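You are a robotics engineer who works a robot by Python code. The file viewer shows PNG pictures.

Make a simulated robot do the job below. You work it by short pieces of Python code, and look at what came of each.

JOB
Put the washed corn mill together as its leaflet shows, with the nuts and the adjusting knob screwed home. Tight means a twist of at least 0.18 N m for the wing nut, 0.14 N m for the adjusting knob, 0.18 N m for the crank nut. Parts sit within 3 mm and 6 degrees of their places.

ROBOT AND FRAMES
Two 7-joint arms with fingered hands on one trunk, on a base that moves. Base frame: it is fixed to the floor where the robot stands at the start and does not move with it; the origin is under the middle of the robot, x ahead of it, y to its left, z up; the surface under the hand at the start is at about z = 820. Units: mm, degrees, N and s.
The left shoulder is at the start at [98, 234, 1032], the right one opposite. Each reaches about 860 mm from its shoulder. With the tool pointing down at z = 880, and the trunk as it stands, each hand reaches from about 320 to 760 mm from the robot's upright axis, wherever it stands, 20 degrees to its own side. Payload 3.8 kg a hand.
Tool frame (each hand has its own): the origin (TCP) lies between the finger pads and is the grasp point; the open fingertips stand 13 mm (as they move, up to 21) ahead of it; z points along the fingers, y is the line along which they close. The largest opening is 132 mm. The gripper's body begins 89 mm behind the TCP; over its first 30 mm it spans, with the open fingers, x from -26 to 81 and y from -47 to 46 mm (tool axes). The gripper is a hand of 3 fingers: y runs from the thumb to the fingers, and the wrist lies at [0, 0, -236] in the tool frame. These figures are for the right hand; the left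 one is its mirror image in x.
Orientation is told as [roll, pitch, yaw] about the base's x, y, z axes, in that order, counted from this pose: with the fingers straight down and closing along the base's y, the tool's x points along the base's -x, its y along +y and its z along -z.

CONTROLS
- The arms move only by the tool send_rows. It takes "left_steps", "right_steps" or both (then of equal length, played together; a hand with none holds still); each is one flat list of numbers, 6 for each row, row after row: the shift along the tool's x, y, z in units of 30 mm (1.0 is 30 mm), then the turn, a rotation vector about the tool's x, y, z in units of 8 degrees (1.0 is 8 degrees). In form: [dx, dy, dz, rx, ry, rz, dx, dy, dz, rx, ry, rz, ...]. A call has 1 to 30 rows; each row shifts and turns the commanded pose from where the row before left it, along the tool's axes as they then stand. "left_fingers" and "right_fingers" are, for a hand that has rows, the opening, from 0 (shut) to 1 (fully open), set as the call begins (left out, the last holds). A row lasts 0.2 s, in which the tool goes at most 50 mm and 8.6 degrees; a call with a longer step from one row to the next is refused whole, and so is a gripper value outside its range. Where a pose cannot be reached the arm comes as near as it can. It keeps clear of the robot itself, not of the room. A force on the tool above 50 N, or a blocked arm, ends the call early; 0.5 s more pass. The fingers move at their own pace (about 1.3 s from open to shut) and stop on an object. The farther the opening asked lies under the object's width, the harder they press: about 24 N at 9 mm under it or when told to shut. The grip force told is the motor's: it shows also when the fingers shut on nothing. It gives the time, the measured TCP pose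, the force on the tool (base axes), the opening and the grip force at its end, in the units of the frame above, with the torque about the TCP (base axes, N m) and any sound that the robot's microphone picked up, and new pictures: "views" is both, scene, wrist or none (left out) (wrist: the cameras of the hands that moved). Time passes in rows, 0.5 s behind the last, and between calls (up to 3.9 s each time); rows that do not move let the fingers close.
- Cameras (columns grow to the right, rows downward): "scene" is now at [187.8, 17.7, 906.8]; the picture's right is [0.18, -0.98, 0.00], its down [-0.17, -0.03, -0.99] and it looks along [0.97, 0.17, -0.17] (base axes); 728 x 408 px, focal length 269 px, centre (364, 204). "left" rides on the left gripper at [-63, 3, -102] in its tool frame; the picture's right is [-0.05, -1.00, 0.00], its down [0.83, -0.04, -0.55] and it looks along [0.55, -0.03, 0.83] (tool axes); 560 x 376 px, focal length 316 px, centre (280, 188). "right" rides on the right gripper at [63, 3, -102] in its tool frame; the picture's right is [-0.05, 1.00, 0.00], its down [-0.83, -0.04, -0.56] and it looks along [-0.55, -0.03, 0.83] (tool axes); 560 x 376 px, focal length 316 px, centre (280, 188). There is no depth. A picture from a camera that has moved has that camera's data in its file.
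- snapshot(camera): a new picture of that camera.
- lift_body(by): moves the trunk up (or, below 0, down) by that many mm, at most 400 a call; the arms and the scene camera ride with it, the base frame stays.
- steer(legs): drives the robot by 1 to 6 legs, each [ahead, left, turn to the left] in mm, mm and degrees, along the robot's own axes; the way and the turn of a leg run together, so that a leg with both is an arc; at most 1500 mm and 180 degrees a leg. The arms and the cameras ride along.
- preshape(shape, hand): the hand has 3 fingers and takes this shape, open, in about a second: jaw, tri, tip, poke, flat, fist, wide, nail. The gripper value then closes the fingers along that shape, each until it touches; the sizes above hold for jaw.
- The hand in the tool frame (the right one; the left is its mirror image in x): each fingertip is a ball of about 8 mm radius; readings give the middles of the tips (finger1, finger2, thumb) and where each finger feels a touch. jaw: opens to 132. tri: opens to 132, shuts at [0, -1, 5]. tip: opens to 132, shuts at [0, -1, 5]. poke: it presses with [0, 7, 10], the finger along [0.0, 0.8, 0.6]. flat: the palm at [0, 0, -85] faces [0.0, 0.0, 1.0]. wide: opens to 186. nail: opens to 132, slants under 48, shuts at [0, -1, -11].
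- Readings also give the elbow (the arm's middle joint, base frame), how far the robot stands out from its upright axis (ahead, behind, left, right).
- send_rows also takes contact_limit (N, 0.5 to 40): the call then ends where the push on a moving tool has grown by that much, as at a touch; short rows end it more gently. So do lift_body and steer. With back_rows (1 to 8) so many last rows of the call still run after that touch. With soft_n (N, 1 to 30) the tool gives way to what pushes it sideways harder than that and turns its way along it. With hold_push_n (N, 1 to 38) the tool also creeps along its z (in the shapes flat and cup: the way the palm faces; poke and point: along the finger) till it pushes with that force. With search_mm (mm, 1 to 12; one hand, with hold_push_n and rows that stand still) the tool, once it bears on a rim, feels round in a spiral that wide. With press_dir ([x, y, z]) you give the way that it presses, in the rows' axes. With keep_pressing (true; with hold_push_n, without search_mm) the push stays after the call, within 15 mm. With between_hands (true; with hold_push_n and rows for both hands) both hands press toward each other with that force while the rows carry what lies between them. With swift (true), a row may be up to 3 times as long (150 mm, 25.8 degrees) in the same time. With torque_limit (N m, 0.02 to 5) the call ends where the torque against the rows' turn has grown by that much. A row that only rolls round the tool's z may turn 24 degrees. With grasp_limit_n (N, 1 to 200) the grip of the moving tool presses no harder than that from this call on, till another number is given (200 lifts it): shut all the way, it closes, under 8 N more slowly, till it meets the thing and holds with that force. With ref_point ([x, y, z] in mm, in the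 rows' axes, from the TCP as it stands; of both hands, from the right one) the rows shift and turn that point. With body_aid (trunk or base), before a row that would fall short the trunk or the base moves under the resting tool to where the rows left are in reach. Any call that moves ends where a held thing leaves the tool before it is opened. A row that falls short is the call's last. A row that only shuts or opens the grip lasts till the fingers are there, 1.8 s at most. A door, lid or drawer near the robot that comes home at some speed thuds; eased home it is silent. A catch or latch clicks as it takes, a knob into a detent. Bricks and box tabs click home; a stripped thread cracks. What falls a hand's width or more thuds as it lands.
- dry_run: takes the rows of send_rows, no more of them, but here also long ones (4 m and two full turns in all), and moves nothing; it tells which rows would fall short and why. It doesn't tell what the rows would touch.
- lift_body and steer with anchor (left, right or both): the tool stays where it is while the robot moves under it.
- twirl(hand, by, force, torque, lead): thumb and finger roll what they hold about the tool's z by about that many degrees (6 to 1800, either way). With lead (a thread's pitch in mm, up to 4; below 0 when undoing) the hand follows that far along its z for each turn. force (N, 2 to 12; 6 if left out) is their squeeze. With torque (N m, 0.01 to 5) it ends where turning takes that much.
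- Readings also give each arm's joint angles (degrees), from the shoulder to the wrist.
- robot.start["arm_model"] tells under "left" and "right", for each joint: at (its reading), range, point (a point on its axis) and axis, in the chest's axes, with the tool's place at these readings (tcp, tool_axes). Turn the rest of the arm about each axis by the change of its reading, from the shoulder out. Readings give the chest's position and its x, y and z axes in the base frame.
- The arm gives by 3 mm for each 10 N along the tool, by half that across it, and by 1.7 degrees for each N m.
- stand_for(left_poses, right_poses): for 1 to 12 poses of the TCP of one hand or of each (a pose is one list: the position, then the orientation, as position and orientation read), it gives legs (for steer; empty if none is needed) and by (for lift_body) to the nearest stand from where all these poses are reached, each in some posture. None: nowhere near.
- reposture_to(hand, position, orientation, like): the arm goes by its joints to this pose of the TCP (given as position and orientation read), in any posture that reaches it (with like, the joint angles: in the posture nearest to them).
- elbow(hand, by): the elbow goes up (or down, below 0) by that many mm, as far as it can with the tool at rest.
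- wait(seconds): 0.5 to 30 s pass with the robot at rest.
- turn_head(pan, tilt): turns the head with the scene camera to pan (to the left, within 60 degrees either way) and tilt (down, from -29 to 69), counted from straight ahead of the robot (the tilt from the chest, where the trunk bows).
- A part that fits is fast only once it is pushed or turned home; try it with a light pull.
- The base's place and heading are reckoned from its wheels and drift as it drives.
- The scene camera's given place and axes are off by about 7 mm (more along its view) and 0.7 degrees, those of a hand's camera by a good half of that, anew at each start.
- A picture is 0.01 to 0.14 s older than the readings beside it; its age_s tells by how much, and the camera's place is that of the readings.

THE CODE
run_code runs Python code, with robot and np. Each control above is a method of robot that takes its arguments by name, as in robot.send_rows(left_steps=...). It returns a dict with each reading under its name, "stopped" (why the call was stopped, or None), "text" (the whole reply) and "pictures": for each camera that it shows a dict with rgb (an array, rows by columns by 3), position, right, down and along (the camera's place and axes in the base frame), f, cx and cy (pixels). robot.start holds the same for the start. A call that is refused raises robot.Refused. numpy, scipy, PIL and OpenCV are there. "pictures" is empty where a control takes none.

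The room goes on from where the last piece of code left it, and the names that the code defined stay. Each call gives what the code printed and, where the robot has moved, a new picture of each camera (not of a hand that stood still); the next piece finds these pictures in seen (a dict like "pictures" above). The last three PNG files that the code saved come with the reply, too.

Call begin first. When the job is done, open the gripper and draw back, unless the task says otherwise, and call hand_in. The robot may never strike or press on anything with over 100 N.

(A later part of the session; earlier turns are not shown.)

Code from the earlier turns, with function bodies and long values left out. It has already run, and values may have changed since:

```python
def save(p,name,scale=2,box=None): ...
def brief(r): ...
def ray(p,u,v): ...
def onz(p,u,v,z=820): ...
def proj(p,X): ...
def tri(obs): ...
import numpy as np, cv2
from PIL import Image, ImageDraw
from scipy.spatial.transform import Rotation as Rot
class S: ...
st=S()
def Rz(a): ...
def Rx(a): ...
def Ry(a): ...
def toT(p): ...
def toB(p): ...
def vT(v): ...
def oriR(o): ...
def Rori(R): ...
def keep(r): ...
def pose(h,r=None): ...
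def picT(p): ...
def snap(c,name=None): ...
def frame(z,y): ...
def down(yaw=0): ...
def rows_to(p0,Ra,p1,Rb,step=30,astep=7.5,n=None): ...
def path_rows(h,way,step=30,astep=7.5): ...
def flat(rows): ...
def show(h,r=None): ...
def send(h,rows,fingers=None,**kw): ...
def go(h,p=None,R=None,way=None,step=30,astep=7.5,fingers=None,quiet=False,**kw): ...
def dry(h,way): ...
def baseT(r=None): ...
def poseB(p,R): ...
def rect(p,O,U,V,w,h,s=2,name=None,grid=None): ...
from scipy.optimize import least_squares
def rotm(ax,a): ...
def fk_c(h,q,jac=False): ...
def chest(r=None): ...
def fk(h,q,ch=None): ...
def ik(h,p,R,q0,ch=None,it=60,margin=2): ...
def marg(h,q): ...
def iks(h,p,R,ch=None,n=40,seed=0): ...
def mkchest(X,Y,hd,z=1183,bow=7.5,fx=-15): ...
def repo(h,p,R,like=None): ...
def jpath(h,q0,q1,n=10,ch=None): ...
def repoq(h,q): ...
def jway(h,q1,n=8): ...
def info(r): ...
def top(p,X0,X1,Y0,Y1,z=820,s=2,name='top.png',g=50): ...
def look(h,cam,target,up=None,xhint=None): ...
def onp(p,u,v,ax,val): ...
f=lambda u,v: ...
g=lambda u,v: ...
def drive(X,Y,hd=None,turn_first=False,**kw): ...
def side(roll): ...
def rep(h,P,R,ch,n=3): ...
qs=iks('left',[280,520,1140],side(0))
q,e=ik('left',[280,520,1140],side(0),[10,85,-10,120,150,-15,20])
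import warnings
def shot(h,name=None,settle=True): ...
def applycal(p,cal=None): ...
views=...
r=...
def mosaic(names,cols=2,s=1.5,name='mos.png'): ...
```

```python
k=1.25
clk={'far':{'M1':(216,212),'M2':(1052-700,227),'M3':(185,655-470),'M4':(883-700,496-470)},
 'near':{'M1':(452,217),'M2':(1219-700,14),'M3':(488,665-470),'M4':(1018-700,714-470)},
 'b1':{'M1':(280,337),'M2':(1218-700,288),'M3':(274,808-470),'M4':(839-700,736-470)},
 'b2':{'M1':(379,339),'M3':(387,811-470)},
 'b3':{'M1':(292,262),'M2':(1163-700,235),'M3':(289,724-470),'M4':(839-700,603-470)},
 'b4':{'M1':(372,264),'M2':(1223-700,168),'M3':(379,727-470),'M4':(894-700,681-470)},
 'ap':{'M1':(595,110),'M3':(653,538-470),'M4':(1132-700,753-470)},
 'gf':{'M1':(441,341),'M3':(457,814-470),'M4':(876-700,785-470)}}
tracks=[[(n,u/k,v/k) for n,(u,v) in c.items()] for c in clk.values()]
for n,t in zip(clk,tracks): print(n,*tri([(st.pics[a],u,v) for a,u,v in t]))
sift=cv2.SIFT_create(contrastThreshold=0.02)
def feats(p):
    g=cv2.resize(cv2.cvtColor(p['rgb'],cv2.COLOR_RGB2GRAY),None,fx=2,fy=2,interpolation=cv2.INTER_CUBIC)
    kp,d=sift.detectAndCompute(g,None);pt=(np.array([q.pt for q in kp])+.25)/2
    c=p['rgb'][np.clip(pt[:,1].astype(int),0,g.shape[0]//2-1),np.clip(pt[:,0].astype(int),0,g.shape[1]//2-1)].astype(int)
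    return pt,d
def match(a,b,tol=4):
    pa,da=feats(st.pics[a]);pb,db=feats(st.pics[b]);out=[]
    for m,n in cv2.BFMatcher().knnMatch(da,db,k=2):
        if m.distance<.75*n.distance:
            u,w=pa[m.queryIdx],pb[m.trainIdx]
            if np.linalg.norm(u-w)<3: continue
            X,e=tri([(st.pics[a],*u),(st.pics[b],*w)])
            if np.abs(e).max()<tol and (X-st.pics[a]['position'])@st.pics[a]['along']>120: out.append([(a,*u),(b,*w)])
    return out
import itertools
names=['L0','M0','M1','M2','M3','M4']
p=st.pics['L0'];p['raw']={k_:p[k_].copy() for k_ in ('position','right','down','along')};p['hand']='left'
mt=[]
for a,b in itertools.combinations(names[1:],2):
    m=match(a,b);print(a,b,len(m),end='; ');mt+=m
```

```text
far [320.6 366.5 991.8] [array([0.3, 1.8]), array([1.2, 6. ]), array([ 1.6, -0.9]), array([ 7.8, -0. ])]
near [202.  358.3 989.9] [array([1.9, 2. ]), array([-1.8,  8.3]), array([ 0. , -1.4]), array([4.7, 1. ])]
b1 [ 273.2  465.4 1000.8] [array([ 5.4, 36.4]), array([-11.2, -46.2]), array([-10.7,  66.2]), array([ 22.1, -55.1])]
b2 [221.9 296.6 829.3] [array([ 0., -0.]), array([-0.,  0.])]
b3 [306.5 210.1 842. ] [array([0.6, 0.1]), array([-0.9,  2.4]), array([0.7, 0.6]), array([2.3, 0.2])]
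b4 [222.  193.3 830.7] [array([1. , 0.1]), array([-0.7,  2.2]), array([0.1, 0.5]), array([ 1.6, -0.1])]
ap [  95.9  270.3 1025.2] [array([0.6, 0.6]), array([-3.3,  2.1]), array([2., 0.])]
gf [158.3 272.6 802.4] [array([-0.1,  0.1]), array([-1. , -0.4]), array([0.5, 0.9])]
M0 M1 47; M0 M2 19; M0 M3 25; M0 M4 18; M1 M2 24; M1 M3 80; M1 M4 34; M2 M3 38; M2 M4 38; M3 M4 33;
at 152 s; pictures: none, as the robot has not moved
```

```python
tracks[2]=[t for t in tracks[2] if t[0]!='M4']
def bundle(trs,wts,x0=np.zeros(6),prior=(4,.5)):
    names=sorted({t[0] for tr in trs for t in tr})
    def res(x,ret=False):
        P={n:applycal(st.pics[n],(x[:3],x[3:])) for n in names};out=[];Xs=[]
        for tr,w in zip(trs,wts):
            A=np.zeros((3,3));b=np.zeros(3)
            for n,u,v in tr:
                o,d=ray(P[n],u,v);M=np.eye(3)-np.outer(d,d);A+=M;b+=M@o
            X=np.linalg.solve(A+1e-9*np.eye(3),b);Xs.append(X)
            for n,u,v in tr: out+=list(w*(proj(P[n],X)-[u,v]))
        if ret: return Xs,np.array(out)
        return np.r_[out,x[:3]/prior[0]*.5,x[3:]/prior[1]*.5]
    s=least_squares(res,x0,loss='soft_l1',f_scale=.6,diff_step=None,x_scale=[1,1,1,.2,.2,.2])
    cov=np.linalg.inv(s.jac.T@s.jac)*.3
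    Xs,e=res(s.x,True);print('cal',np.round(s.x,2).tolist(),'sd',np.round(np.sqrt(np.diag(cov)),2).tolist(),'med',np.median(abs(e)))
    return s.x,Xs
mt2=[m for m in mt if (tri([(st.pics[a],u,v) for a,u,v in m])[0][1]<0)]
print(len(mt2))
x,Xs=bundle(tracks+mt2,[2]*len(tracks)+[1]*len(mt2))
for n,t in zip(clk,tracks): print(n,*tri([(applycal(st.pics[a],(x[:3],x[3:])),u,v) for a,u,v in t]))
```

```text
106
cal [2.78, 3.44, 0.24, 0.02, 0.11, -0.39] sd [0.22, 0.89, 2.21, 0.02, 0.09, 0.2] med 0.05943291475642809
far [317.5 370.  990.1] [array([-1. ,  0.9]), array([2.1, 0.3]), array([-0.3, -2.3]), array([ 1. , -0.4])]
near [201.1 363.8 990.1] [array([0.4, 1.6]), array([-0.2,  0.1]), array([-0.8, -2.6]), array([-0.2,  0.6])]
b1 [302.  305.8 832.9] [array([-0.1, -0.2]), array([-0.1,  0.1]), array([0.2, 0.3])]
b2 [216.9 293.2 821.2] [array([ 0., -0.]), array([-0.,  0.])]
b3 [302.4 219.2 845. ] [array([-0. , -0.1]), array([-0.2, -0.5]), array([0.1, 0.3]), array([-0.6, -0.1])]
b4 [220.1 204.5 835.8] [array([ 0.3, -0. ]), array([ 0., -1.]), array([-0.4,  0.3]), array([-0.8, -0.4])]
ap [ 102.6  286.3 1027.4] [array([0.3, 0.4]), array([-0.5, -0.5]), array([0., 0.])]
gf [162.4 294.1 822.8] [array([-0.4,  0. ]), array([-0.2, -0.3]), array([0.1, 0.5])]
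at 152 s; pictures: none, as the robot has not moved
```

```python
st.cal['left']=(x[:3],x[3:])
r=go('left',way=[([280,520,1100],side(0)),([380,680,1020],down(-90))]);info(r)
views=[([385,690,935],down(-90)),([400,735,935],down(180)),([430,735,935],down(-20)),([470,625,965],down(-80))]
for i,(P,R) in enumerate(views):
    w=[(P,R)] if i!=2 else [([415,735,950],down(-100)),(P,R)]
    r=go('left',way=w);info(r);shot('left',f'D{i+1}')
mosaic(['D1','D2','D3','D4'],s=1.25)
```

```text
left t=156.5 p=[ 380.   677.2 1022.2] z=[0.005, -0.004, -1.0] y=[1.0, -0.003, 0.005] F=[-0.5  0.1 -0.7] M=[-0.01, 0.01, -0.04] w=131.9 g=0.0 elb=[ 195.  884. 1371.] q=[-32.0, 136.6, 20.1, 92.9, 131.3, -63.8, 52.3] 
left t=157.5 p=[384.  692.2 932.1] z=[0.0, 0.005, -1.0] y=[1.0, -0.002, -0.0] F=[ 0.6 -0.4  0.3] M=[-0.02, 0.02, 0.02] w=131.9 g=0.0 elb=[ 215.  869. 1339.] q=[-47.3, 137.2, 23.7, 93.2, 128.6, -51.8, 52.0] 
left t=160.7 p=[401.3 735.3 936.2] z=[-0.0, -0.003, -1.0] y=[-0.002, -1.0, 0.003] F=[0.3 0.  0.1] M=[0.01, -0.0, 0.0] w=131.9 g=0.1 elb=[ 212.  921. 1313.] q=[-50.4, 127.0, 31.1, 91.5, 120.4, -58.4, -40.0] 
left t=166.0 p=[430.5 734.6 933.8] z=[-0.007, 0.002, -1.0] y=[0.337, 0.941, 0.0] F=[ 0.1 -0.4  0.2] M=[-0.01, 0.01, 0.0] w=131.9 g=0.0 elb=[ 220.  872. 1333.] q=[-51.9, 137.6, 20.6, 81.6, 137.6, -53.8, 107.5] 
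left t=168.4 p=[462.  641.5 962.3] z=[0.007, 0.002, -1.0] y=[0.948, 0.317, 0.007] F=[-0.3 -0.6  0.4] M=[-0.02, 0.02, 0.02] w=131.9 g=0.1 elb=[ 239.  806. 1302.] q=[-66.5, 147.1, 42.7, 62.2, 135.8, -65.7, 59.3]
at 169 s; pictures: scene, left, mos.png
```

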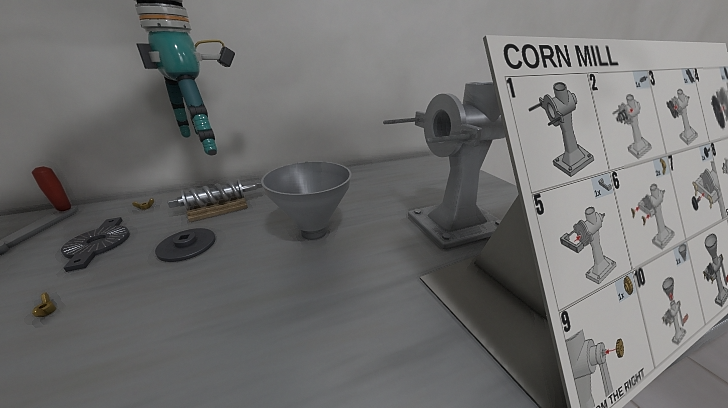

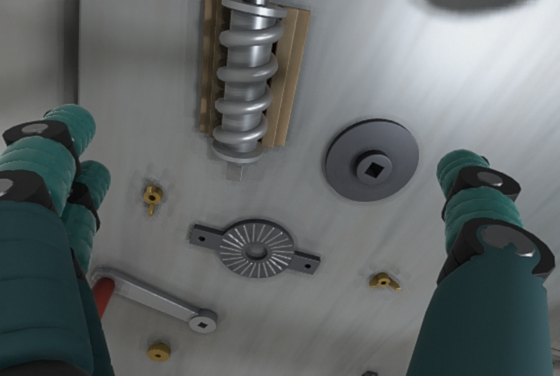

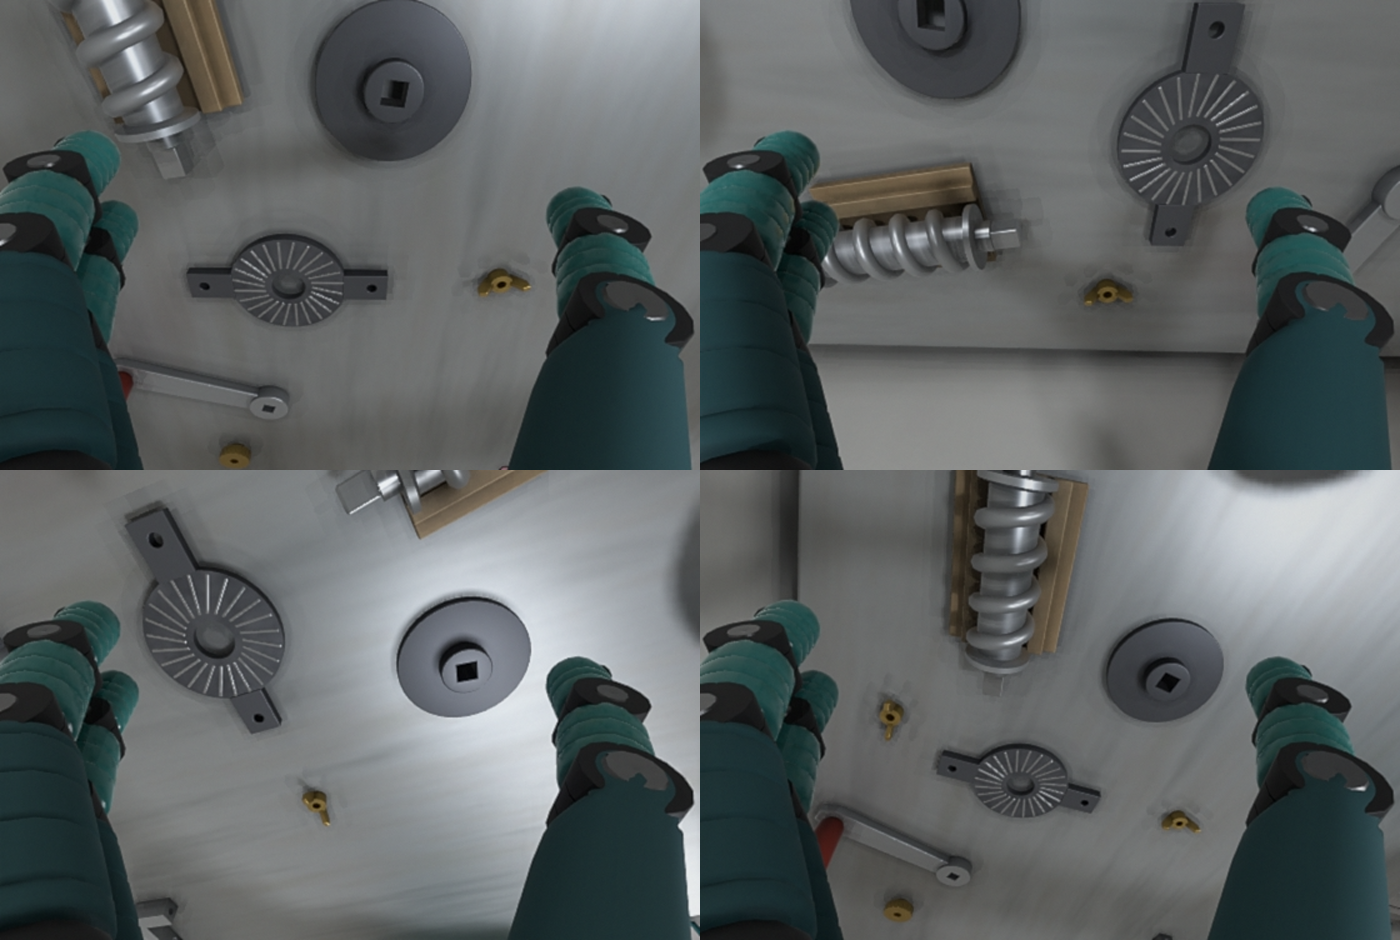

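```python
print([k for k in r if k not in robot.start]); print([l for l in r['text'].split('\n') if 'reach' in l or 'allow' in l])
lib3=r'''
from scipy.ndimage import map_coordinates, gaussian_filter
def info(r):
    for l in r['text'].split('\n'):
        k=l.split(':')[0]
        if k in robot.start or k.endswith('_touch') or k.startswith('at '): continue
        print('  >',l)
def projs(p,X):
    d=np.asarray(X,float)-p['position'];z=d@p['along']
    return np.stack([p['cx']+p['f']*(d@p['right'])/z,p['cy']+p['f']*(d@p['down'])/z],-1)
def gray(p):
    if 'g' not in p: p['g']=gaussian_filter(p['rgb'].astype(float),(0.6,0.6,0))
    return p['g']
def circ(c,n,r,a0=0,a1=360,N=48):
    n=np.array(n,float);n/=np.linalg.norm(n);u=np.array([1.,0,0])-n*n[0];u/=np.linalg.norm(u)
    v=np.array([0,0,1.]) if abs(n[2])<.5 else np.array([0,1.,0]);v=v-n*(v@n)-u*(v@u);v/=np.linalg.norm(v)
    a=np.radians(a0+(a1-a0)*(np.arange(N)+.5)/N)[:,None]
    return np.array(c,float)+r*(np.cos(a)*u+np.sin(a)*v), -np.sin(a)*u+np.cos(a)*v
def seg(a,b,N=10):
    a=np.array(a,float);b=np.array(b,float);t=((np.arange(N)+.5)/N)[:,None]
    return a+(b-a)*t,np.tile((b-a)/np.linalg.norm(b-a),(N,1))
def sil(p,a,b,r,N=10):
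    X,T=seg(a,b,N);n=np.cross(T,X-p['position']);n/=np.linalg.norm(n,axis=1)[:,None]
    return [(X+r*n,T),(X-r*n,T)]
def findedge(p,X,T,w,thr=2.5):
    uv=projs(p,X);t=projs(p,X+.1*T)-uv;t/=np.linalg.norm(t,axis=1)[:,None];n=np.stack([-t[:,1],t[:,0]],1)
    s=np.arange(-w-.5,w+.51,.125);G=gray(p);prof=0
    for o in (-.7,0,.7):
        q=uv[:,None]+s[None,:,None]*n[:,None]+o*t[:,None]-.5
        prof=prof+np.stack([map_coordinates(G[...,c],[q[...,1],q[...,0]],order=3,mode='nearest',prefilter=False) for c in range(3)],-1)/3
    g=np.linalg.norm(prof[:,8:]-prof[:,:-8],axis=2)/1.73;ss=s[4:-4]
    i=np.argmax(g*np.exp(-(ss/w)**2*.5),1);gm=g[np.arange(len(i)),i]
    for _ in range(4):
        ip=np.clip(i+1,0,len(ss)-1);im=np.clip(i-1,0,len(ss)-1);ar=np.arange(len(i))
        i=np.where(g[ar,ip]>g[ar,i],ip,np.where(g[ar,im]>g[ar,i],im,i))
    H,W=G.shape[:2];ok=(gm>thr)&(i>0)&(i<len(ss)-1)&(uv[:,0]>3)&(uv[:,0]<W-3)&(uv[:,1]>3)&(uv[:,1]<H-3)
    e=uv+ss[i][:,None]*n
    c=G[np.clip(e[:,1].astype(int),0,H-1),np.clip(e[:,0].astype(int),0,W-1)]
    ok&=~((c[:,1]-c[:,0])>14)
    return e,n,ok
def efit(model,x0,ws=(5,3,2,1.5),extra=None,thr=2.5,verbose=True):
    """model(x) -> list of (pic,X,T)"""
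    x=np.array(x0,float)
    for w in ws:
        E=[findedge(p,X,T,w,thr) for p,X,T in model(x)]
        def res(x):
            o=[((projs(p,X)-e)*n).sum(1)[ok] for (p,X,T),(e,n,ok) in zip(model(x),E)]
            o.append((x-x0)*.01)
            if extra: o.append(extra(x))
            return np.concatenate(o)
        s=least_squares(lambda d:res(x+d-100),np.full(len(x),100.),loss='cauchy',f_scale=max(.3,w/6),diff_step=1e-5);x=x+s.x-100
    if verbose: print('fit n',len(s.fun),'med',round(float(np.median(abs(s.fun))),3))
    efit.sd=np.sqrt(np.diag(np.linalg.pinv(s.jac.T@s.jac)))*.3
    return x
def overlay(items,s=3,name='ov.png',pad=12,cols=2,maxw=1500,size=None):
    pics=[]
    for p,X,T in items:
        for q in pics:
            if q[0]['rgb'] is p['rgb']: q[1].append(projs(p,X));break
        else: pics.append([p,[projs(p,X)]])
    tiles=[]
    for p,uv in pics:
        uv=np.vstack(uv);H,W=p['rgb'].shape[:2]
        x0,y0=np.maximum(uv.min(0)-pad,0).astype(int);x1,y1=np.minimum(uv.max(0)+pad,[W,H]).astype(int)
        if x1<=x0 or y1<=y0: continue
        k=min(s,maxw/cols/(x1-x0),(size or 700)/(y1-y0))
        im=Image.fromarray(p['rgb'][y0:y1,x0:x1]).resize((int((x1-x0)*k),int((y1-y0)*k)),Image.BICUBIC);d=ImageDraw.Draw(im)
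        for u,v in (uv-[x0,y0])*k: d.ellipse([u-.8,v-.8,u+.8,v+.8],fill=(255,40,40))
        tiles.append(im)
    cols=min(cols,len(tiles));w=max(t.width for t in tiles);h=max(t.height for t in tiles)
    M=Image.new('RGB',(w*cols,h*((len(tiles)+cols-1)//cols)))
    for i,t in enumerate(tiles): M.paste(t,(w*(i%cols),h*(i//cols)))
    M.save(name)
'''
open('lib3.py','w').write(lib3);exec(lib3)
clk2={'sq':{'D1':(394,93),'D2':(932-700,12),'D3':(466,672-470),'D4':(1167-700,682-470)},
'h1':{'D1':(205,286),'D2':(1170-700,232),'D3':(155,540-470),'D4':(952-700,768-470)},
'h2':{'D1':(372,289),'D2':(1217-700,29),'D3':(259,718-470),'D4':(1084-700,802-470)},
'w2':{'D1':(501,285),'D3':(316,804-470),'D4':(1179-700,822-470)},
'w1':{'D2':(1107-700,294),'D4':(890-700,717-470)},'ck':{'D1':(269,409),'D4':(954-700,877-470)}}
tr2=[[(n,u/1.25,v/1.25) for n,(u,v) in c.items()] for c in clk2.values()]
x,Xs=bundle(tracks+tr2+mt2,[1]*len(tracks)+[2]*len(tr2)+[1]*len(mt2),x)
for n,t in zip(clk2,tr2): print(n,*tri([(applycal(st.pics[a],(x[:3],x[3:])),u,v) for a,u,v in t]))
xcal=x
```

```text
['left hand out of reach, approached as far as the arm can', "left joints allow a turn about the tool's z of"]
['left hand out of reach, approached as far as the arm can: row 8 (row 8: joint 1, 2 at its end (1 is at the shoulder); short by 5.0 mm and 2.0 degrees)', "left joints allow a turn about the tool's z of: [230.0, -110.0]"]
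cal [3.84, 2.96, 1.33, -0.02, -0.4, 0.62] sd [0.22, 0.76, 1.54, 0.02, 0.06, 0.11] med 0.07958183854211143
sq [358.7 683.2 834.1] [array([ 0.7, -0.2]), array([0.7, 0.6]), array([ 0.5, -0.1]), array([-0.2,  0.1])]
h1 [475.9 817.9 828.3] [array([-0.9, -0.1]), array([ 0.6, -0.3]), array([0.9, 1. ]), array([-0.3, -0.2])]
h2 [360.7 816.3 827.5] [array([-0.4, -0.8]), array([ 0.1, -0.2]), array([-0.1,  0.7]), array([-0.2,  0.2])]
w2 [271.2 810.2 826.3] [array([ 0.3, -1.1]), array([0., 1.]), array([-1.,  0.])]
w1 [529.3 783.4 829.8] [array([0.2, 0.3]), array([ 0.2, -0.2])]
ck [440.7 952.5 834.6] [array([-0. ,  0.3]), array([ 0.1, -0.3])]
at 169 s; pictures: none, as the robot has not moved
```

```python
Z=np.array([0,0,1.])
def millcurves(p,m):
    O=np.array(m[:3]);a=Rz(m[3])@[0,1,0];e=Rz(m[3])@[1,0,0];Rf,Rb,s,L,rs=m[4:9]
    out=[circ(O,a,Rf,20,160,24),circ(O,a,Rf,200,340,24),circ(O,a,Rb,0,360,32)]
    for sg in (1,-1): out+=sil(p,O+sg*s*e+a*8,O+sg*s*e+a*(L-6),rs,8)
    return [(p,X,T) for X,T in out]
def disccurves(p,d):
    out=[circ([d[0],d[1],d[2]],Z,d[3],N=40),circ([d[0],d[1],d[4]],Z,d[5],N=24)]
    c=np.array([d[6],d[7],d[8]]);e=Rz(d[10])@[1,0,0]
    out+=[circ(c,Z,d[9],25,155,16),circ(c,Z,d[9],205,335,16),circ(c+e*d[11],Z,d[12],N=10),circ(c-e*d[11],Z,d[12],N=10),circ(c,Z,d[13],N=16)]
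    return [(p,X,T) for X,T in out]
def model(x):
    P={n:applycal(st.pics[n],(x[:3],x[3:6])) for n in ['M0','M1','M2','M3','M4','D1','D2','D3','D4']};o=[]
    for n in P:
        gray(st.pics[n]);P[n]['g']=st.pics[n]['g']
        o+=millcurves(P[n],x[6:15]) if n[0]=='M' else disccurves(P[n],x[15:])
    return o
x0=np.r_[xcal,[260,308,990,1.5,41,21,57.5,58,3],[358.7,683.2,826,40,836,15,418.3,817.1,828,40,.8,57.6,3.5,12]]
xf=efit(model,x0,ws=(6,4,3,2,1.5));print(np.round(xf,2).tolist());print(np.round(efit.sd,2).tolist())
o=model(xf);overlay([t for t in o if any(t[0]['rgb'] is st.pics[n]['rgb'] for n in ('M2','M3','M4','D1'))],s=3.5,size=600)
```

```text
fit n 939 med 0.318
[4.47, 4.84, -0.3, 0.3, -0.65, 0.88, 261.61, 305.01, 988.73, 4.4, 42.98, 20.37, 59.29, 70.6, 0.02, 358.92, 682.99, 824.76, 40.69, 836.59, 14.49, 419.18, 817.47, 828.09, 39.82, 0.76, 57.99, 3.29, 11.74]
[0.2, 0.41, 0.55, 0.05, 0.04, 0.05, 0.05, 0.47, 0.15, 0.11, 0.11, 0.07, 0.14, 34.83, 0.04, 0.09, 0.08, 0.42, 0.06, 0.45, 0.05, 0.11, 0.16, 0.38, 0.07, 0.09, 0.12, 0.06, 0.07]
at 169 s; pictures: ov.png
```

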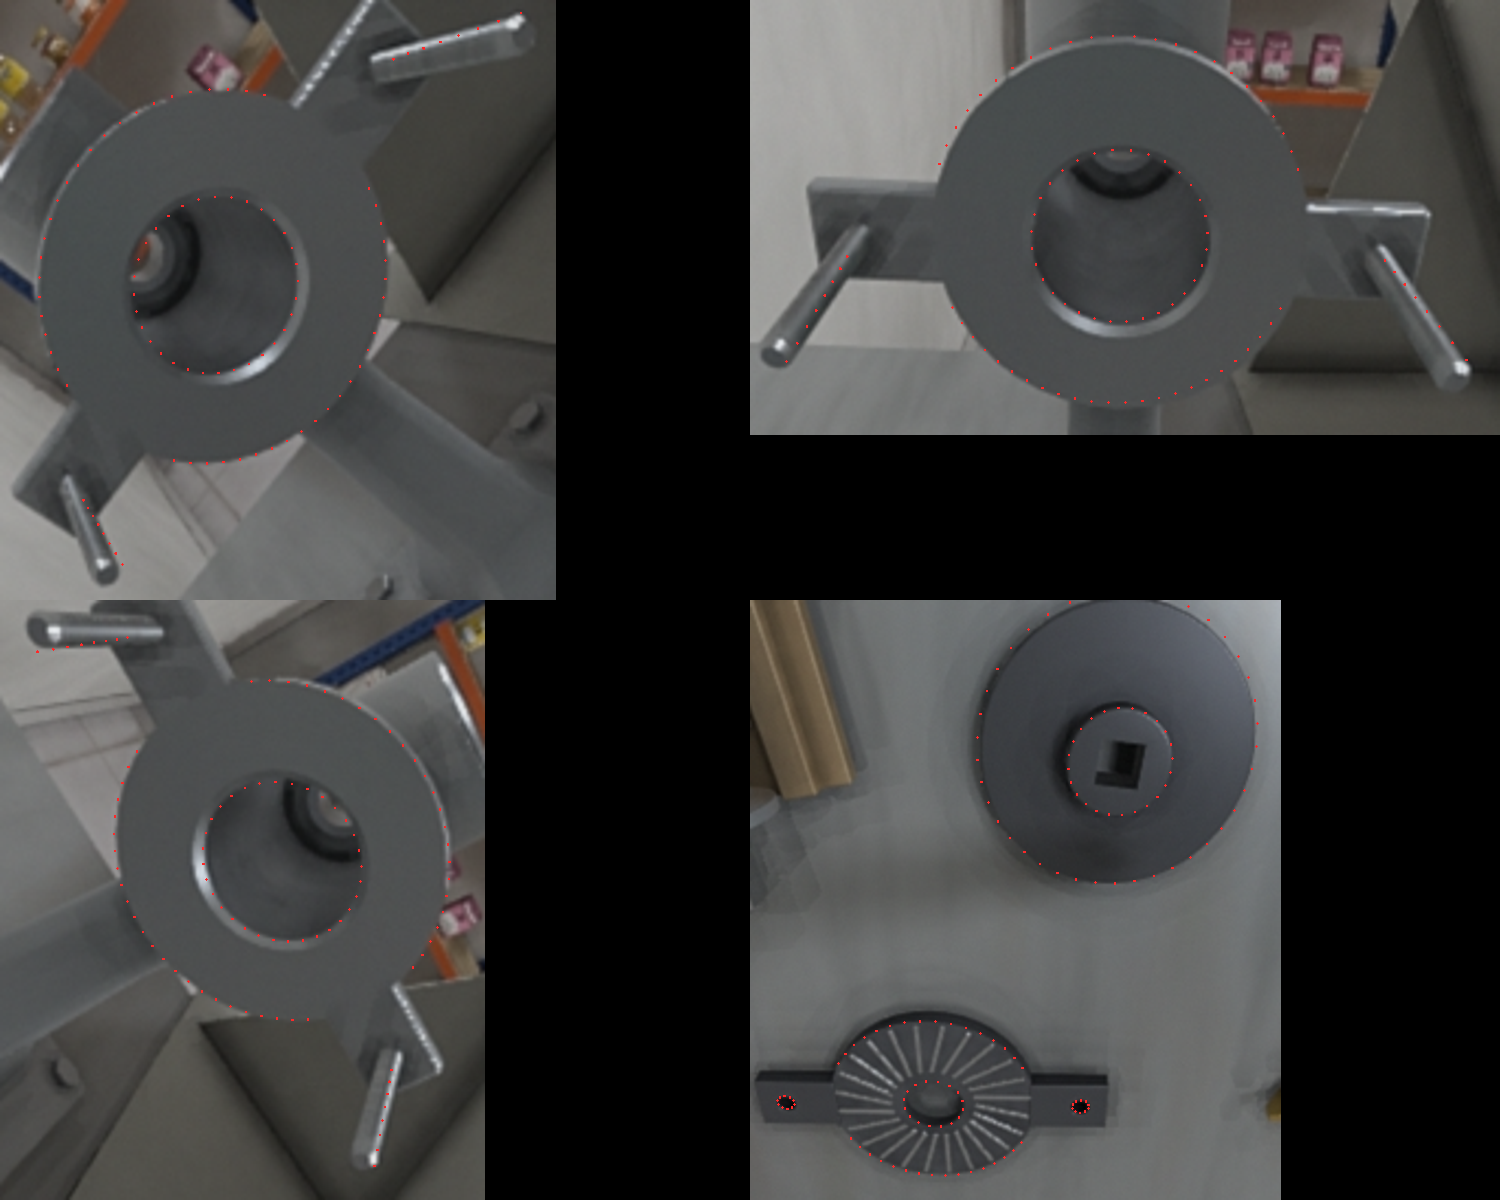

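```python
def zt(p,u,v,h=16,s=8,lab='',gain=1.):
    u0,v0=int(round(u))-h,int(round(v))-h
    im=Image.fromarray(np.clip(p['rgb']*gain,0,255).astype('u1')).crop((u0,v0,u0+2*h,v0+2*h)).resize((2*h*s,2*h*s),Image.BICUBIC);d=ImageDraw.Draw(im)
    d.text((2,2),f'{lab} {u0},{v0}',fill=(255,255,0));return im,(u0,v0)
def sheet(items,cols=4,h=16,s=8,name='z.png',gain=1.):
    M=Image.new('RGB',(cols*2*h*s,((len(items)+cols-1)//cols)*2*h*s));st.sheet=(cols,h,s,[])
    for i,(n,u,v) in enumerate(items):
        im,o=zt(st.pics[n],u,v,h,s,n,gain);M.paste(im,((i%cols)*2*h*s,(i//cols)*2*h*s));st.sheet[3].append((n,o))
    M.save(name)
def unsheet(x,y):
    cols,h,s,L=st.sheet;w=2*h*s;n,(u0,v0)=L[int(y//w)*cols+int(x//w)]
    return (n,u0+(x%w)/s,v0+(y%w)/s)
it=[]
for X in ([317.5,370,990],[201,364,990],[319,309,990],[203,306,990]):
    for n in ('M0','M1','M2','M3','M4'):
        it.append((n,*proj(applycal(st.pics[n],(xcal[:3],xcal[3:])),X)))
sheet(it,5,14,9,gain=1.5)
```

```text
at 169 s; pictures: z.png
```

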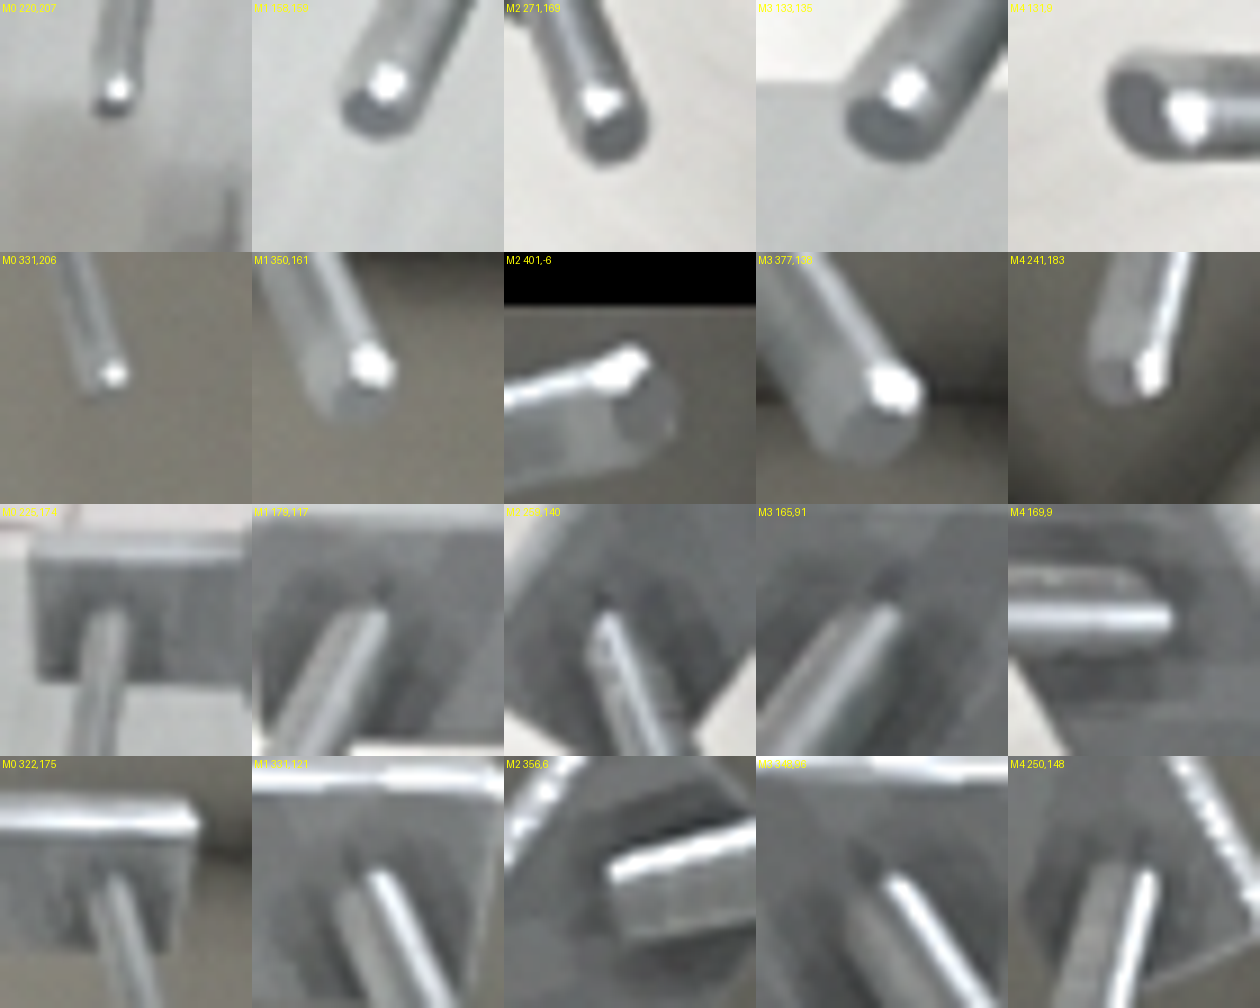

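```python
marks=[[(112,106),(376,116),(613,141),(886,130),(1137,103)],[(107,384),(357,398),(647,408),(872,432),(1114,379)],
[(108,622),(362,627),(614,640),(868,632),(1137,610)],[(108,890),(364,897),(640,896),(881,905),(1126,888)]]
stud_tr=[[unsheet(*m) for m in row] for row in marks]
def millcurves(p,m):
    O=np.array(m[:3]);a=Rz(m[3])@[0,1,0];Rf,Rb=m[4:6]
    return [(p,X,T) for X,T in [circ(O,a,Rf,20,160,24),circ(O,a,Rf,200,340,24),circ(O,a,Rb,0,360,32)]]
def studpts(m):
    O=np.array(m[:3]);a=Rz(m[3])@[0,1,0];e=Rz(m[3])@[1,0,0];s,L=m[6:8]
    return [O+s*e+L*a,O-s*e+L*a,O+s*e,O-s*e]
def extra(x):
    P={n:applycal(st.pics[n],(x[:3],x[3:6])) for n in ['M0','M1','M2','M3','M4']};o=[]
    for X,tr,w in zip(studpts(x[6:15]),stud_tr,(3,3,1.5,1.5)):
        for n,u,v in tr: o+=list(w*(proj(P[n],X)-[u,v]))
    o.append(20*(x[12]-x[26]))
    return np.array(o)
x0=np.r_[xf[:6],[260,307,990,1.5,43,22,58,58,3],xf[15:]];x0[17]=826;x0[18]=40.2
xf=efit(model,x0,ws=(3,2,1.5),extra=extra);print(np.round(xf,2).tolist());print(np.round(efit.sd,2).tolist())
print((extra(xf)[:20]/3).reshape(2,5,2).round(1).tolist())
o=model(xf);overlay([t for t in o if any(t[0]['rgb'] is st.pics[n]['rgb'] for n in ('M2','M3','M4','D1','D2','D3'))],s=3,size=480,cols=3)
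```

```text
fit n 824 med 0.268
[5.42, 5.54, -0.41, 0.44, -0.87, 0.79, 262.24, 307.23, 989.81, 0.89, 43.06, 20.35, 58.26, 62.8, 3.0, 358.93, 683.02, 824.67, 40.73, 836.58, 14.51, 419.3, 817.66, 827.89, 39.85, 0.71, 58.25, 3.2, 11.72]
[0.21, 0.47, 0.65, 0.05, 0.05, 0.05, 0.05, 0.46, 0.11, 0.08, 0.1, 0.06, 0.1, 0.31, 30.0, 0.09, 0.08, 0.48, 0.06, 0.51, 0.05, 0.1, 0.16, 0.43, 0.08, 0.1, 0.1, 0.06, 0.07]
[[[1.0, 2.6], [-2.1, 1.0], [0.1, -0.5], [-4.0, -1.3], [-2.6, -0.0]], [[2.5, 2.6], [-0.0, 0.0], [-2.3, -1.7], [-1.9, -3.3], [0.2, -0.0]]]
at 169 s; pictures: ov.png
```

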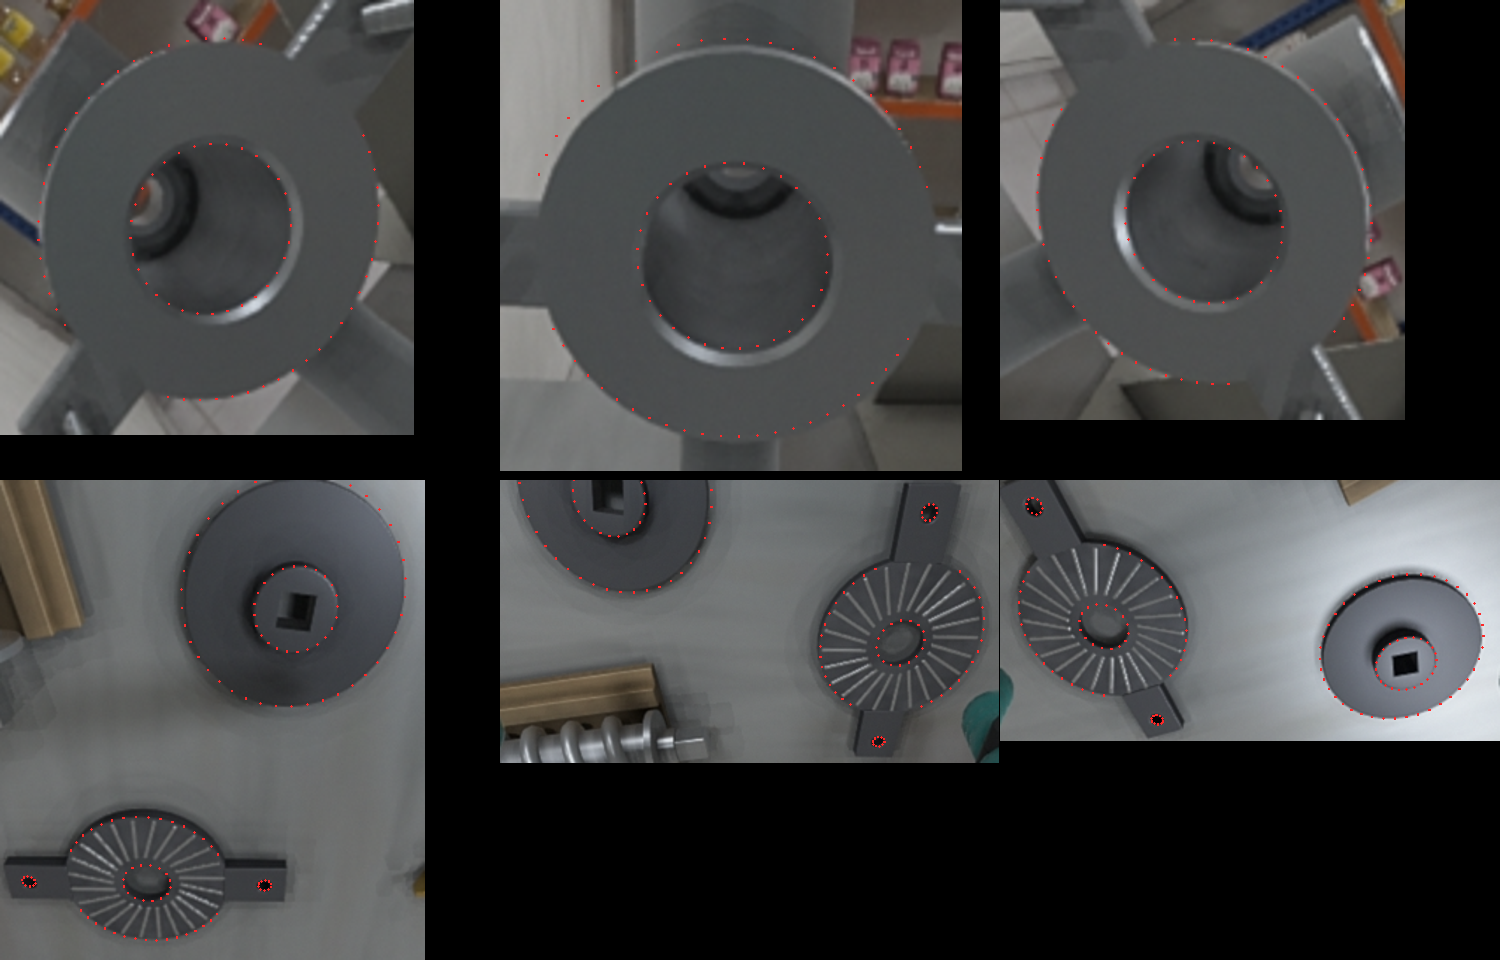

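```python
mtD=[]
for a,b in itertools.combinations(['D1','D2','D3','D4'],2):
    m=match(a,b,3);mtD+=m
print(len(mtD))
allt=stud_tr+tr2+mt+mtD;w=[2,2,1,1]+[1]*len(tr2)+[.7]*(len(mt)+len(mtD))
def bundle2(trs,wts,lens=False,perview=None):
    names=sorted({t[0] for tr in trs for t in tr});idx={n:i for i,n in enumerate(names)}
    ob=np.array([(j,idx[n],u,v,wts[j]) for j,tr in enumerate(trs) for n,u,v in tr]);J=ob[:,0].astype(int);I=ob[:,1].astype(int)
    def res(x,ret=False):
        x=x-100;Cs=[];Os=[]
        for i,n in enumerate(names):
            d=x[8+6*i:14+6*i] if perview else np.zeros(6)
            p=applycal(st.pics[n],(x[:3]+d[:3],x[3:6]+d[3:]));Cs.append([p['right'],p['down'],p['along']]);Os.append(p['position'])
        C=np.array(Cs)[I];O=np.array(Os)[I];f=316.4*(1+(x[6]/100 if lens else 0))
        xy=(ob[:,2:4]-[280,188])/f
        if lens: xy=xy*(1+x[7]/100*(xy**2).sum(1))[:,None]
        d=np.einsum('ni,nij->nj',np.c_[xy,np.ones(len(xy))],C);d/=np.linalg.norm(d,axis=1)[:,None]
        M=np.eye(3)-d[:,:,None]*d[:,None];A=np.zeros((len(trs),3,3));b=np.zeros((len(trs),3));np.add.at(A,J,M);np.add.at(b,J,np.einsum('nij,nj->ni',M,O))
        X=np.linalg.solve(A+1e-10*np.eye(3),b[...,None])[...,0];c=np.einsum('nij,nj->ni',C,X[J]-O);e=(c[:,:2]/c[:,2:]-xy)*f
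        if ret: return X,e
        o=[(e*ob[:,4:]).ravel(),x[:3]/4*.4,x[3:6]/.5*.4,x[6:8]*.05]
        if perview: o.append((x[8:].reshape(-1,6)/np.repeat(perview,3)*.4).ravel())
        return np.concatenate(o)
    s=least_squares(res,np.full(8+(6*len(names) if perview else 0),100.),loss='soft_l1',f_scale=.5,diff_step=1e-5);x=s.x-100
    X,e=res(s.x,True);print('cost',round(s.cost,1),np.round(x[:8],2).tolist());
    if perview:
        for i,n in enumerate(names): print('  ',n,np.round(x[8+6*i:14+6*i],2).tolist())
    print(X[:4].round(1).tolist());print(e[:10].round(1).tolist());return x,X
bundle2(allt,w);bundle2(allt,w,lens=True);xb,X=bundle2(allt,w,perview=(1,.2))
```

```text
139
cost 170.0 [3.22, 1.03, 2.77, -0.09, -0.21, 0.26, 0.0, 0.0]
[[319.4, 363.6, 988.5], [201.5, 361.0, 988.5], [320.6, 305.6, 989.9], [203.4, 304.0, 989.9]]
[[-0.3, 0.3], [-0.3, -0.2], [0.3, 0.2], [-0.1, -1.6], [-0.0, 1.3], [1.0, 0.9], [0.4, 0.0], [-1.6, 2.5], [-0.9, -1.9], [0.5, 0.6]]
cost 163.8 [3.05, 0.19, 5.45, -0.21, -0.13, 0.11, -1.26, -1.47]
[[318.9, 363.8, 988.8], [201.3, 360.1, 988.4], [320.2, 305.8, 990.1], [203.3, 303.3, 989.9]]
[[0.0, 0.1], [-0.1, -0.1], [0.3, 0.1], [-0.4, -1.5], [-0.5, 0.6], [0.3, 0.4], [0.2, 0.1], [-0.4, 1.7], [-0.5, -1.6], [0.5, 0.6]]
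cost 140.7 [2.97, 2.0, 1.83, -0.15, -0.11, 0.13, 0.0, 0.0]
   D1 [1.23, -0.31, -0.25, -0.03, -0.28, 0.08]
   D2 [-0.09, 0.17, 0.72, 0.04, 0.28, -0.21]
   D3 [-0.16, 0.17, -0.42, -0.11, 0.11, 0.02]
   D4 [-0.38, 0.2, 0.18, 0.04, -0.07, 0.08]
   M0 [-0.14, 1.64, -0.6, 0.05, 0.05, -0.07]
   M1 [0.2, 0.2, -0.41, -0.03, -0.04, -0.02]
   M2 [0.25, -0.39, 0.79, 0.07, 0.05, 0.15]
   M3 [-0.37, -0.88, -0.47, -0.11, -0.0, -0.04]
   M4 [-0.05, -0.21, 0.78, 0.04, -0.11, -0.0]
[[318.0, 369.4, 990.1], [202.1, 364.5, 989.1], [319.3, 312.1, 991.1], [204.1, 308.5, 990.5]]
[[-0.0, -0.1], [-0.5, 0.0], [0.1, -0.0], [0.0, -0.0], [0.2, 0.5], [0.1, 0.1], [0.0, 0.1], [-1.0, 1.4], [-0.0, -0.1], [0.6, 0.7]]
at 169 s; pictures: none, as the robot has not moved
```

```python
st.cal['left']=(np.array([3.2,2.5,1.2]),np.array([-0.08,-0.17,0.2]))
def recal():
    for n,p in st.pics.items():
        if 'raw' in p: st.pics[n]=applycal(p)
recal()
r=go('left',[400,700,1000],down(-85));info(r)
for P,R in [([400,700,1000],down(-85)),([470,660,850],down(-81)),([261,420,990],down(-89))]:
    print(P)
    qs=[q for q in iks('left',P,R,n=60) if q[5]<0]
    for q in sorted(qs,key=lambda q:q[0])[::3]: print('  ',np.round(q),np.round(marg('left',q).min()),np.round(fk('left',q)[2][3]))
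```

```text
left t=170.3 p=[400.8 700.8 998.4] z=[0.002, -0.007, -1.0] y=[0.996, 0.091, 0.002] F=[-0.3 -0.4 -0.3] M=[0.0, 0.01, 0.01] w=131.9 g=0.1 elb=[ 207.  911. 1330.] q=[-47.5, 128.6, 37.9, 88.8, 121.1, -68.2, 58.2] 
  > left joints allow a turn about the tool's z of: [230.0, -130.0]
[400, 700, 1000]
   [-64. 125.  60.  88. 113. -75.  61.] 2.0 [ 215.  925. 1304.]
   [-37. 135.  21.  89. 131. -62.  53.] 12.0 [ 200.  887. 1357.]
   [  36.   75.   -5.   95.   79. -112.   67.] 3.0 [ 244.  931. 1127.]
   [  37.   80.  -12.   95.   84. -107.   68.] 8.0 [ 243.  941. 1152.]
   [ 42.  87. -23.  95.  91. -99.  68.] 16.0 [ 241.  949. 1187.]
   [ 68.  97. -62.  96. 101. -86.  67.] 29.0 [ 234.  948. 1253.]
   [100.   7. 100.  97. -90. -97. -34.] 18.0 [ 153.  536. 1199.]
   [ 106.   98. -107.   97.  107.  -77.   64.] 38.0 [ 227.  937. 1296.]
   [ 127.   95. -134.   96.  112.  -71.   62.] 13.0 [ 222.  924. 1325.]
[470, 660, 850]
   [  40.   49.   -1.   69.   45. -106.   49.] 9.0 [ 234.  834. 1026.]
   [  40.   45.    5.   69.   38. -109.   46.] 6.0 [ 227.  819. 1013.]
   [  41.   38.   16.   69.   25. -113.   39.] 2.0 [217. 791. 996.]
   [ 52.  71. -48.  69.  83. -82.  61.] 33.0 [ 264.  873. 1130.]
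   [  61.   13.   64.   70.  -38. -109.    2.] 6.0 [ 180.  644. 1012.]
   [  69.   11.   79.   70.  -53. -102.   -5.] 13.0 [ 178.  612. 1043.]
   [ 83.  11. 103.  70. -74. -87. -12.] 28.0 [ 183.  580. 1107.]
   [ 93.  15. 121.  70. -90. -75. -14.] 26.0 [ 193.  576. 1163.]
   [ 104.   26.  145.   69. -115.  -58.  -10.] 2.0 [ 215.  602. 1232.]
[261, 420, 990]
   [  71.   43.  -38.   89.   73. -113.   96.] 2.0 [ 256.  699. 1118.]
   [  72.   45.  -41.   89.   75. -111.   96.] 4.0 [ 259.  702. 1127.]
   [  74.   47.  -45.   89.   78. -108.   97.] 7.0 [ 263.  707. 1140.]
   [ 82.  53. -59.  89.  88. -98.  98.] 17.0 [ 270.  716. 1186.]
   [ 110.   56. -103.   89.  111.  -73.   94.] 42.0 [ 250.  709. 1304.]
   [ 130.  -18.  137.   89. -105.  -78.    7.] 5.0 [ -27.  478. 1283.]
   [ 134.  -13.  145.   88. -111.  -72.    9.] 2.0 [ -19.  486. 1309.]
at 170 s; pictures: scene, left
```

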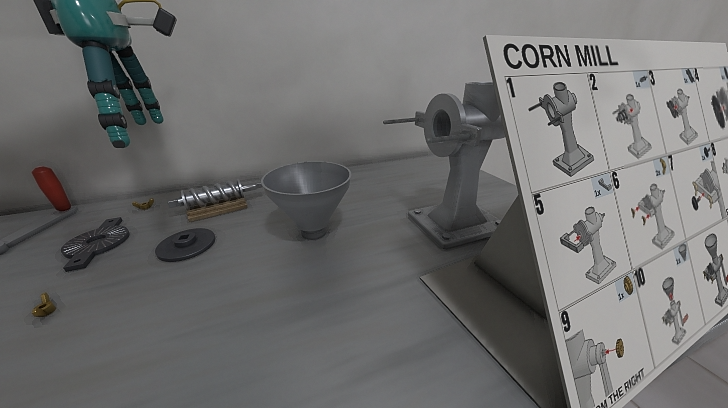

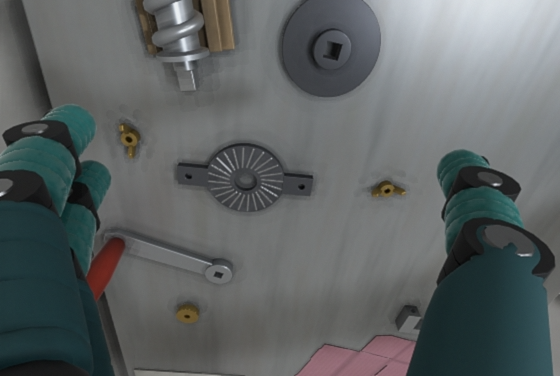

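```python
shot('left','D5',settle=False)
q,e=ik('left',[400,700,1040],down(-85),[106,98,-107,97,107,-77,64])
r=repo('left',[400,700,1040],down(-85),q)
r=go('left',way=[([430,700,1000],down(-170)),([465,690,950],down(99))]);info(r)
p=shot('left','A1')
```

```text
left t=176.4 p=[ 399.   699.8 1041.2] z=[0.002, 0.002, -1.0] y=[0.996, 0.089, 0.002] F=[0.1 0.2 0. ] M=[-0.0, -0.01, 0.03] w=131.9 g=0.1 elb=[ 221.  944. 1295.] q=[102.4, 98.7, -96.1, 95.8, 107.0, -84.5, 65.1] 
left t=181.9 p=[465.4 688.6 950.2] z=[-0.003, -0.002, -1.0] y=[-0.988, -0.156, 0.003] F=[0.7 0.1 0.1] M=[-0.02, -0.02, 0.02] w=131.9 g=0.0 elb=[ 258.  891. 1257.] q=[88.5, 87.4, -94.9, 77.6, 107.7, -74.5, -121.5] 
  > left joints allow a turn about the tool's z of: [50.0, -300.0]
at 182 s; pictures: scene, left
```

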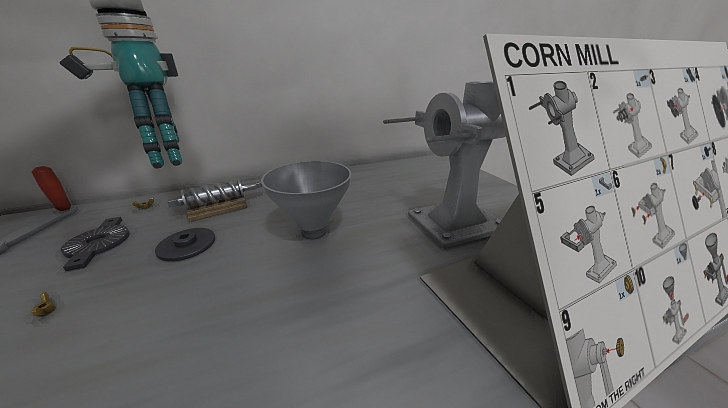

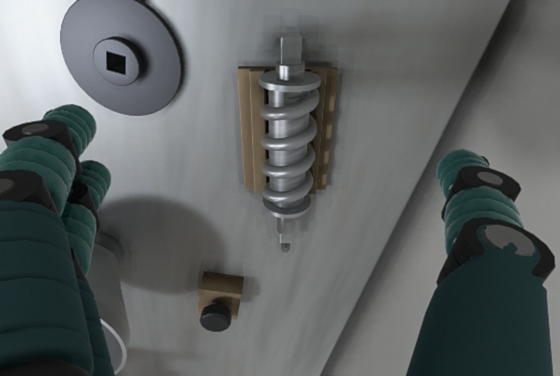

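```python
r=go('left',[445,640,945],down(189));info(r)
p=shot('left','A2')
save(st.pics['A2'],'a.png',3,(90,60,470,260));save(st.pics['A1'],'b.png',4,(220,20,360,270))
```

```text
left t=185.4 p=[444.  641.2 943.7] z=[0.002, 0.007, -1.0] y=[0.156, -0.988, -0.007] F=[-0.3 -0.4 -0.3] M=[0.02, -0.02, 0.04] w=131.9 g=0.0 elb=[ 264.  867. 1264.] q=[93.0, 82.9, -99.1, 80.7, 107.2, -72.6, -23.7] 
  > left joints allow a turn about the tool's z of: [150.0, -200.0]
at 186 s; pictures: scene, left, a.png, b.png
```

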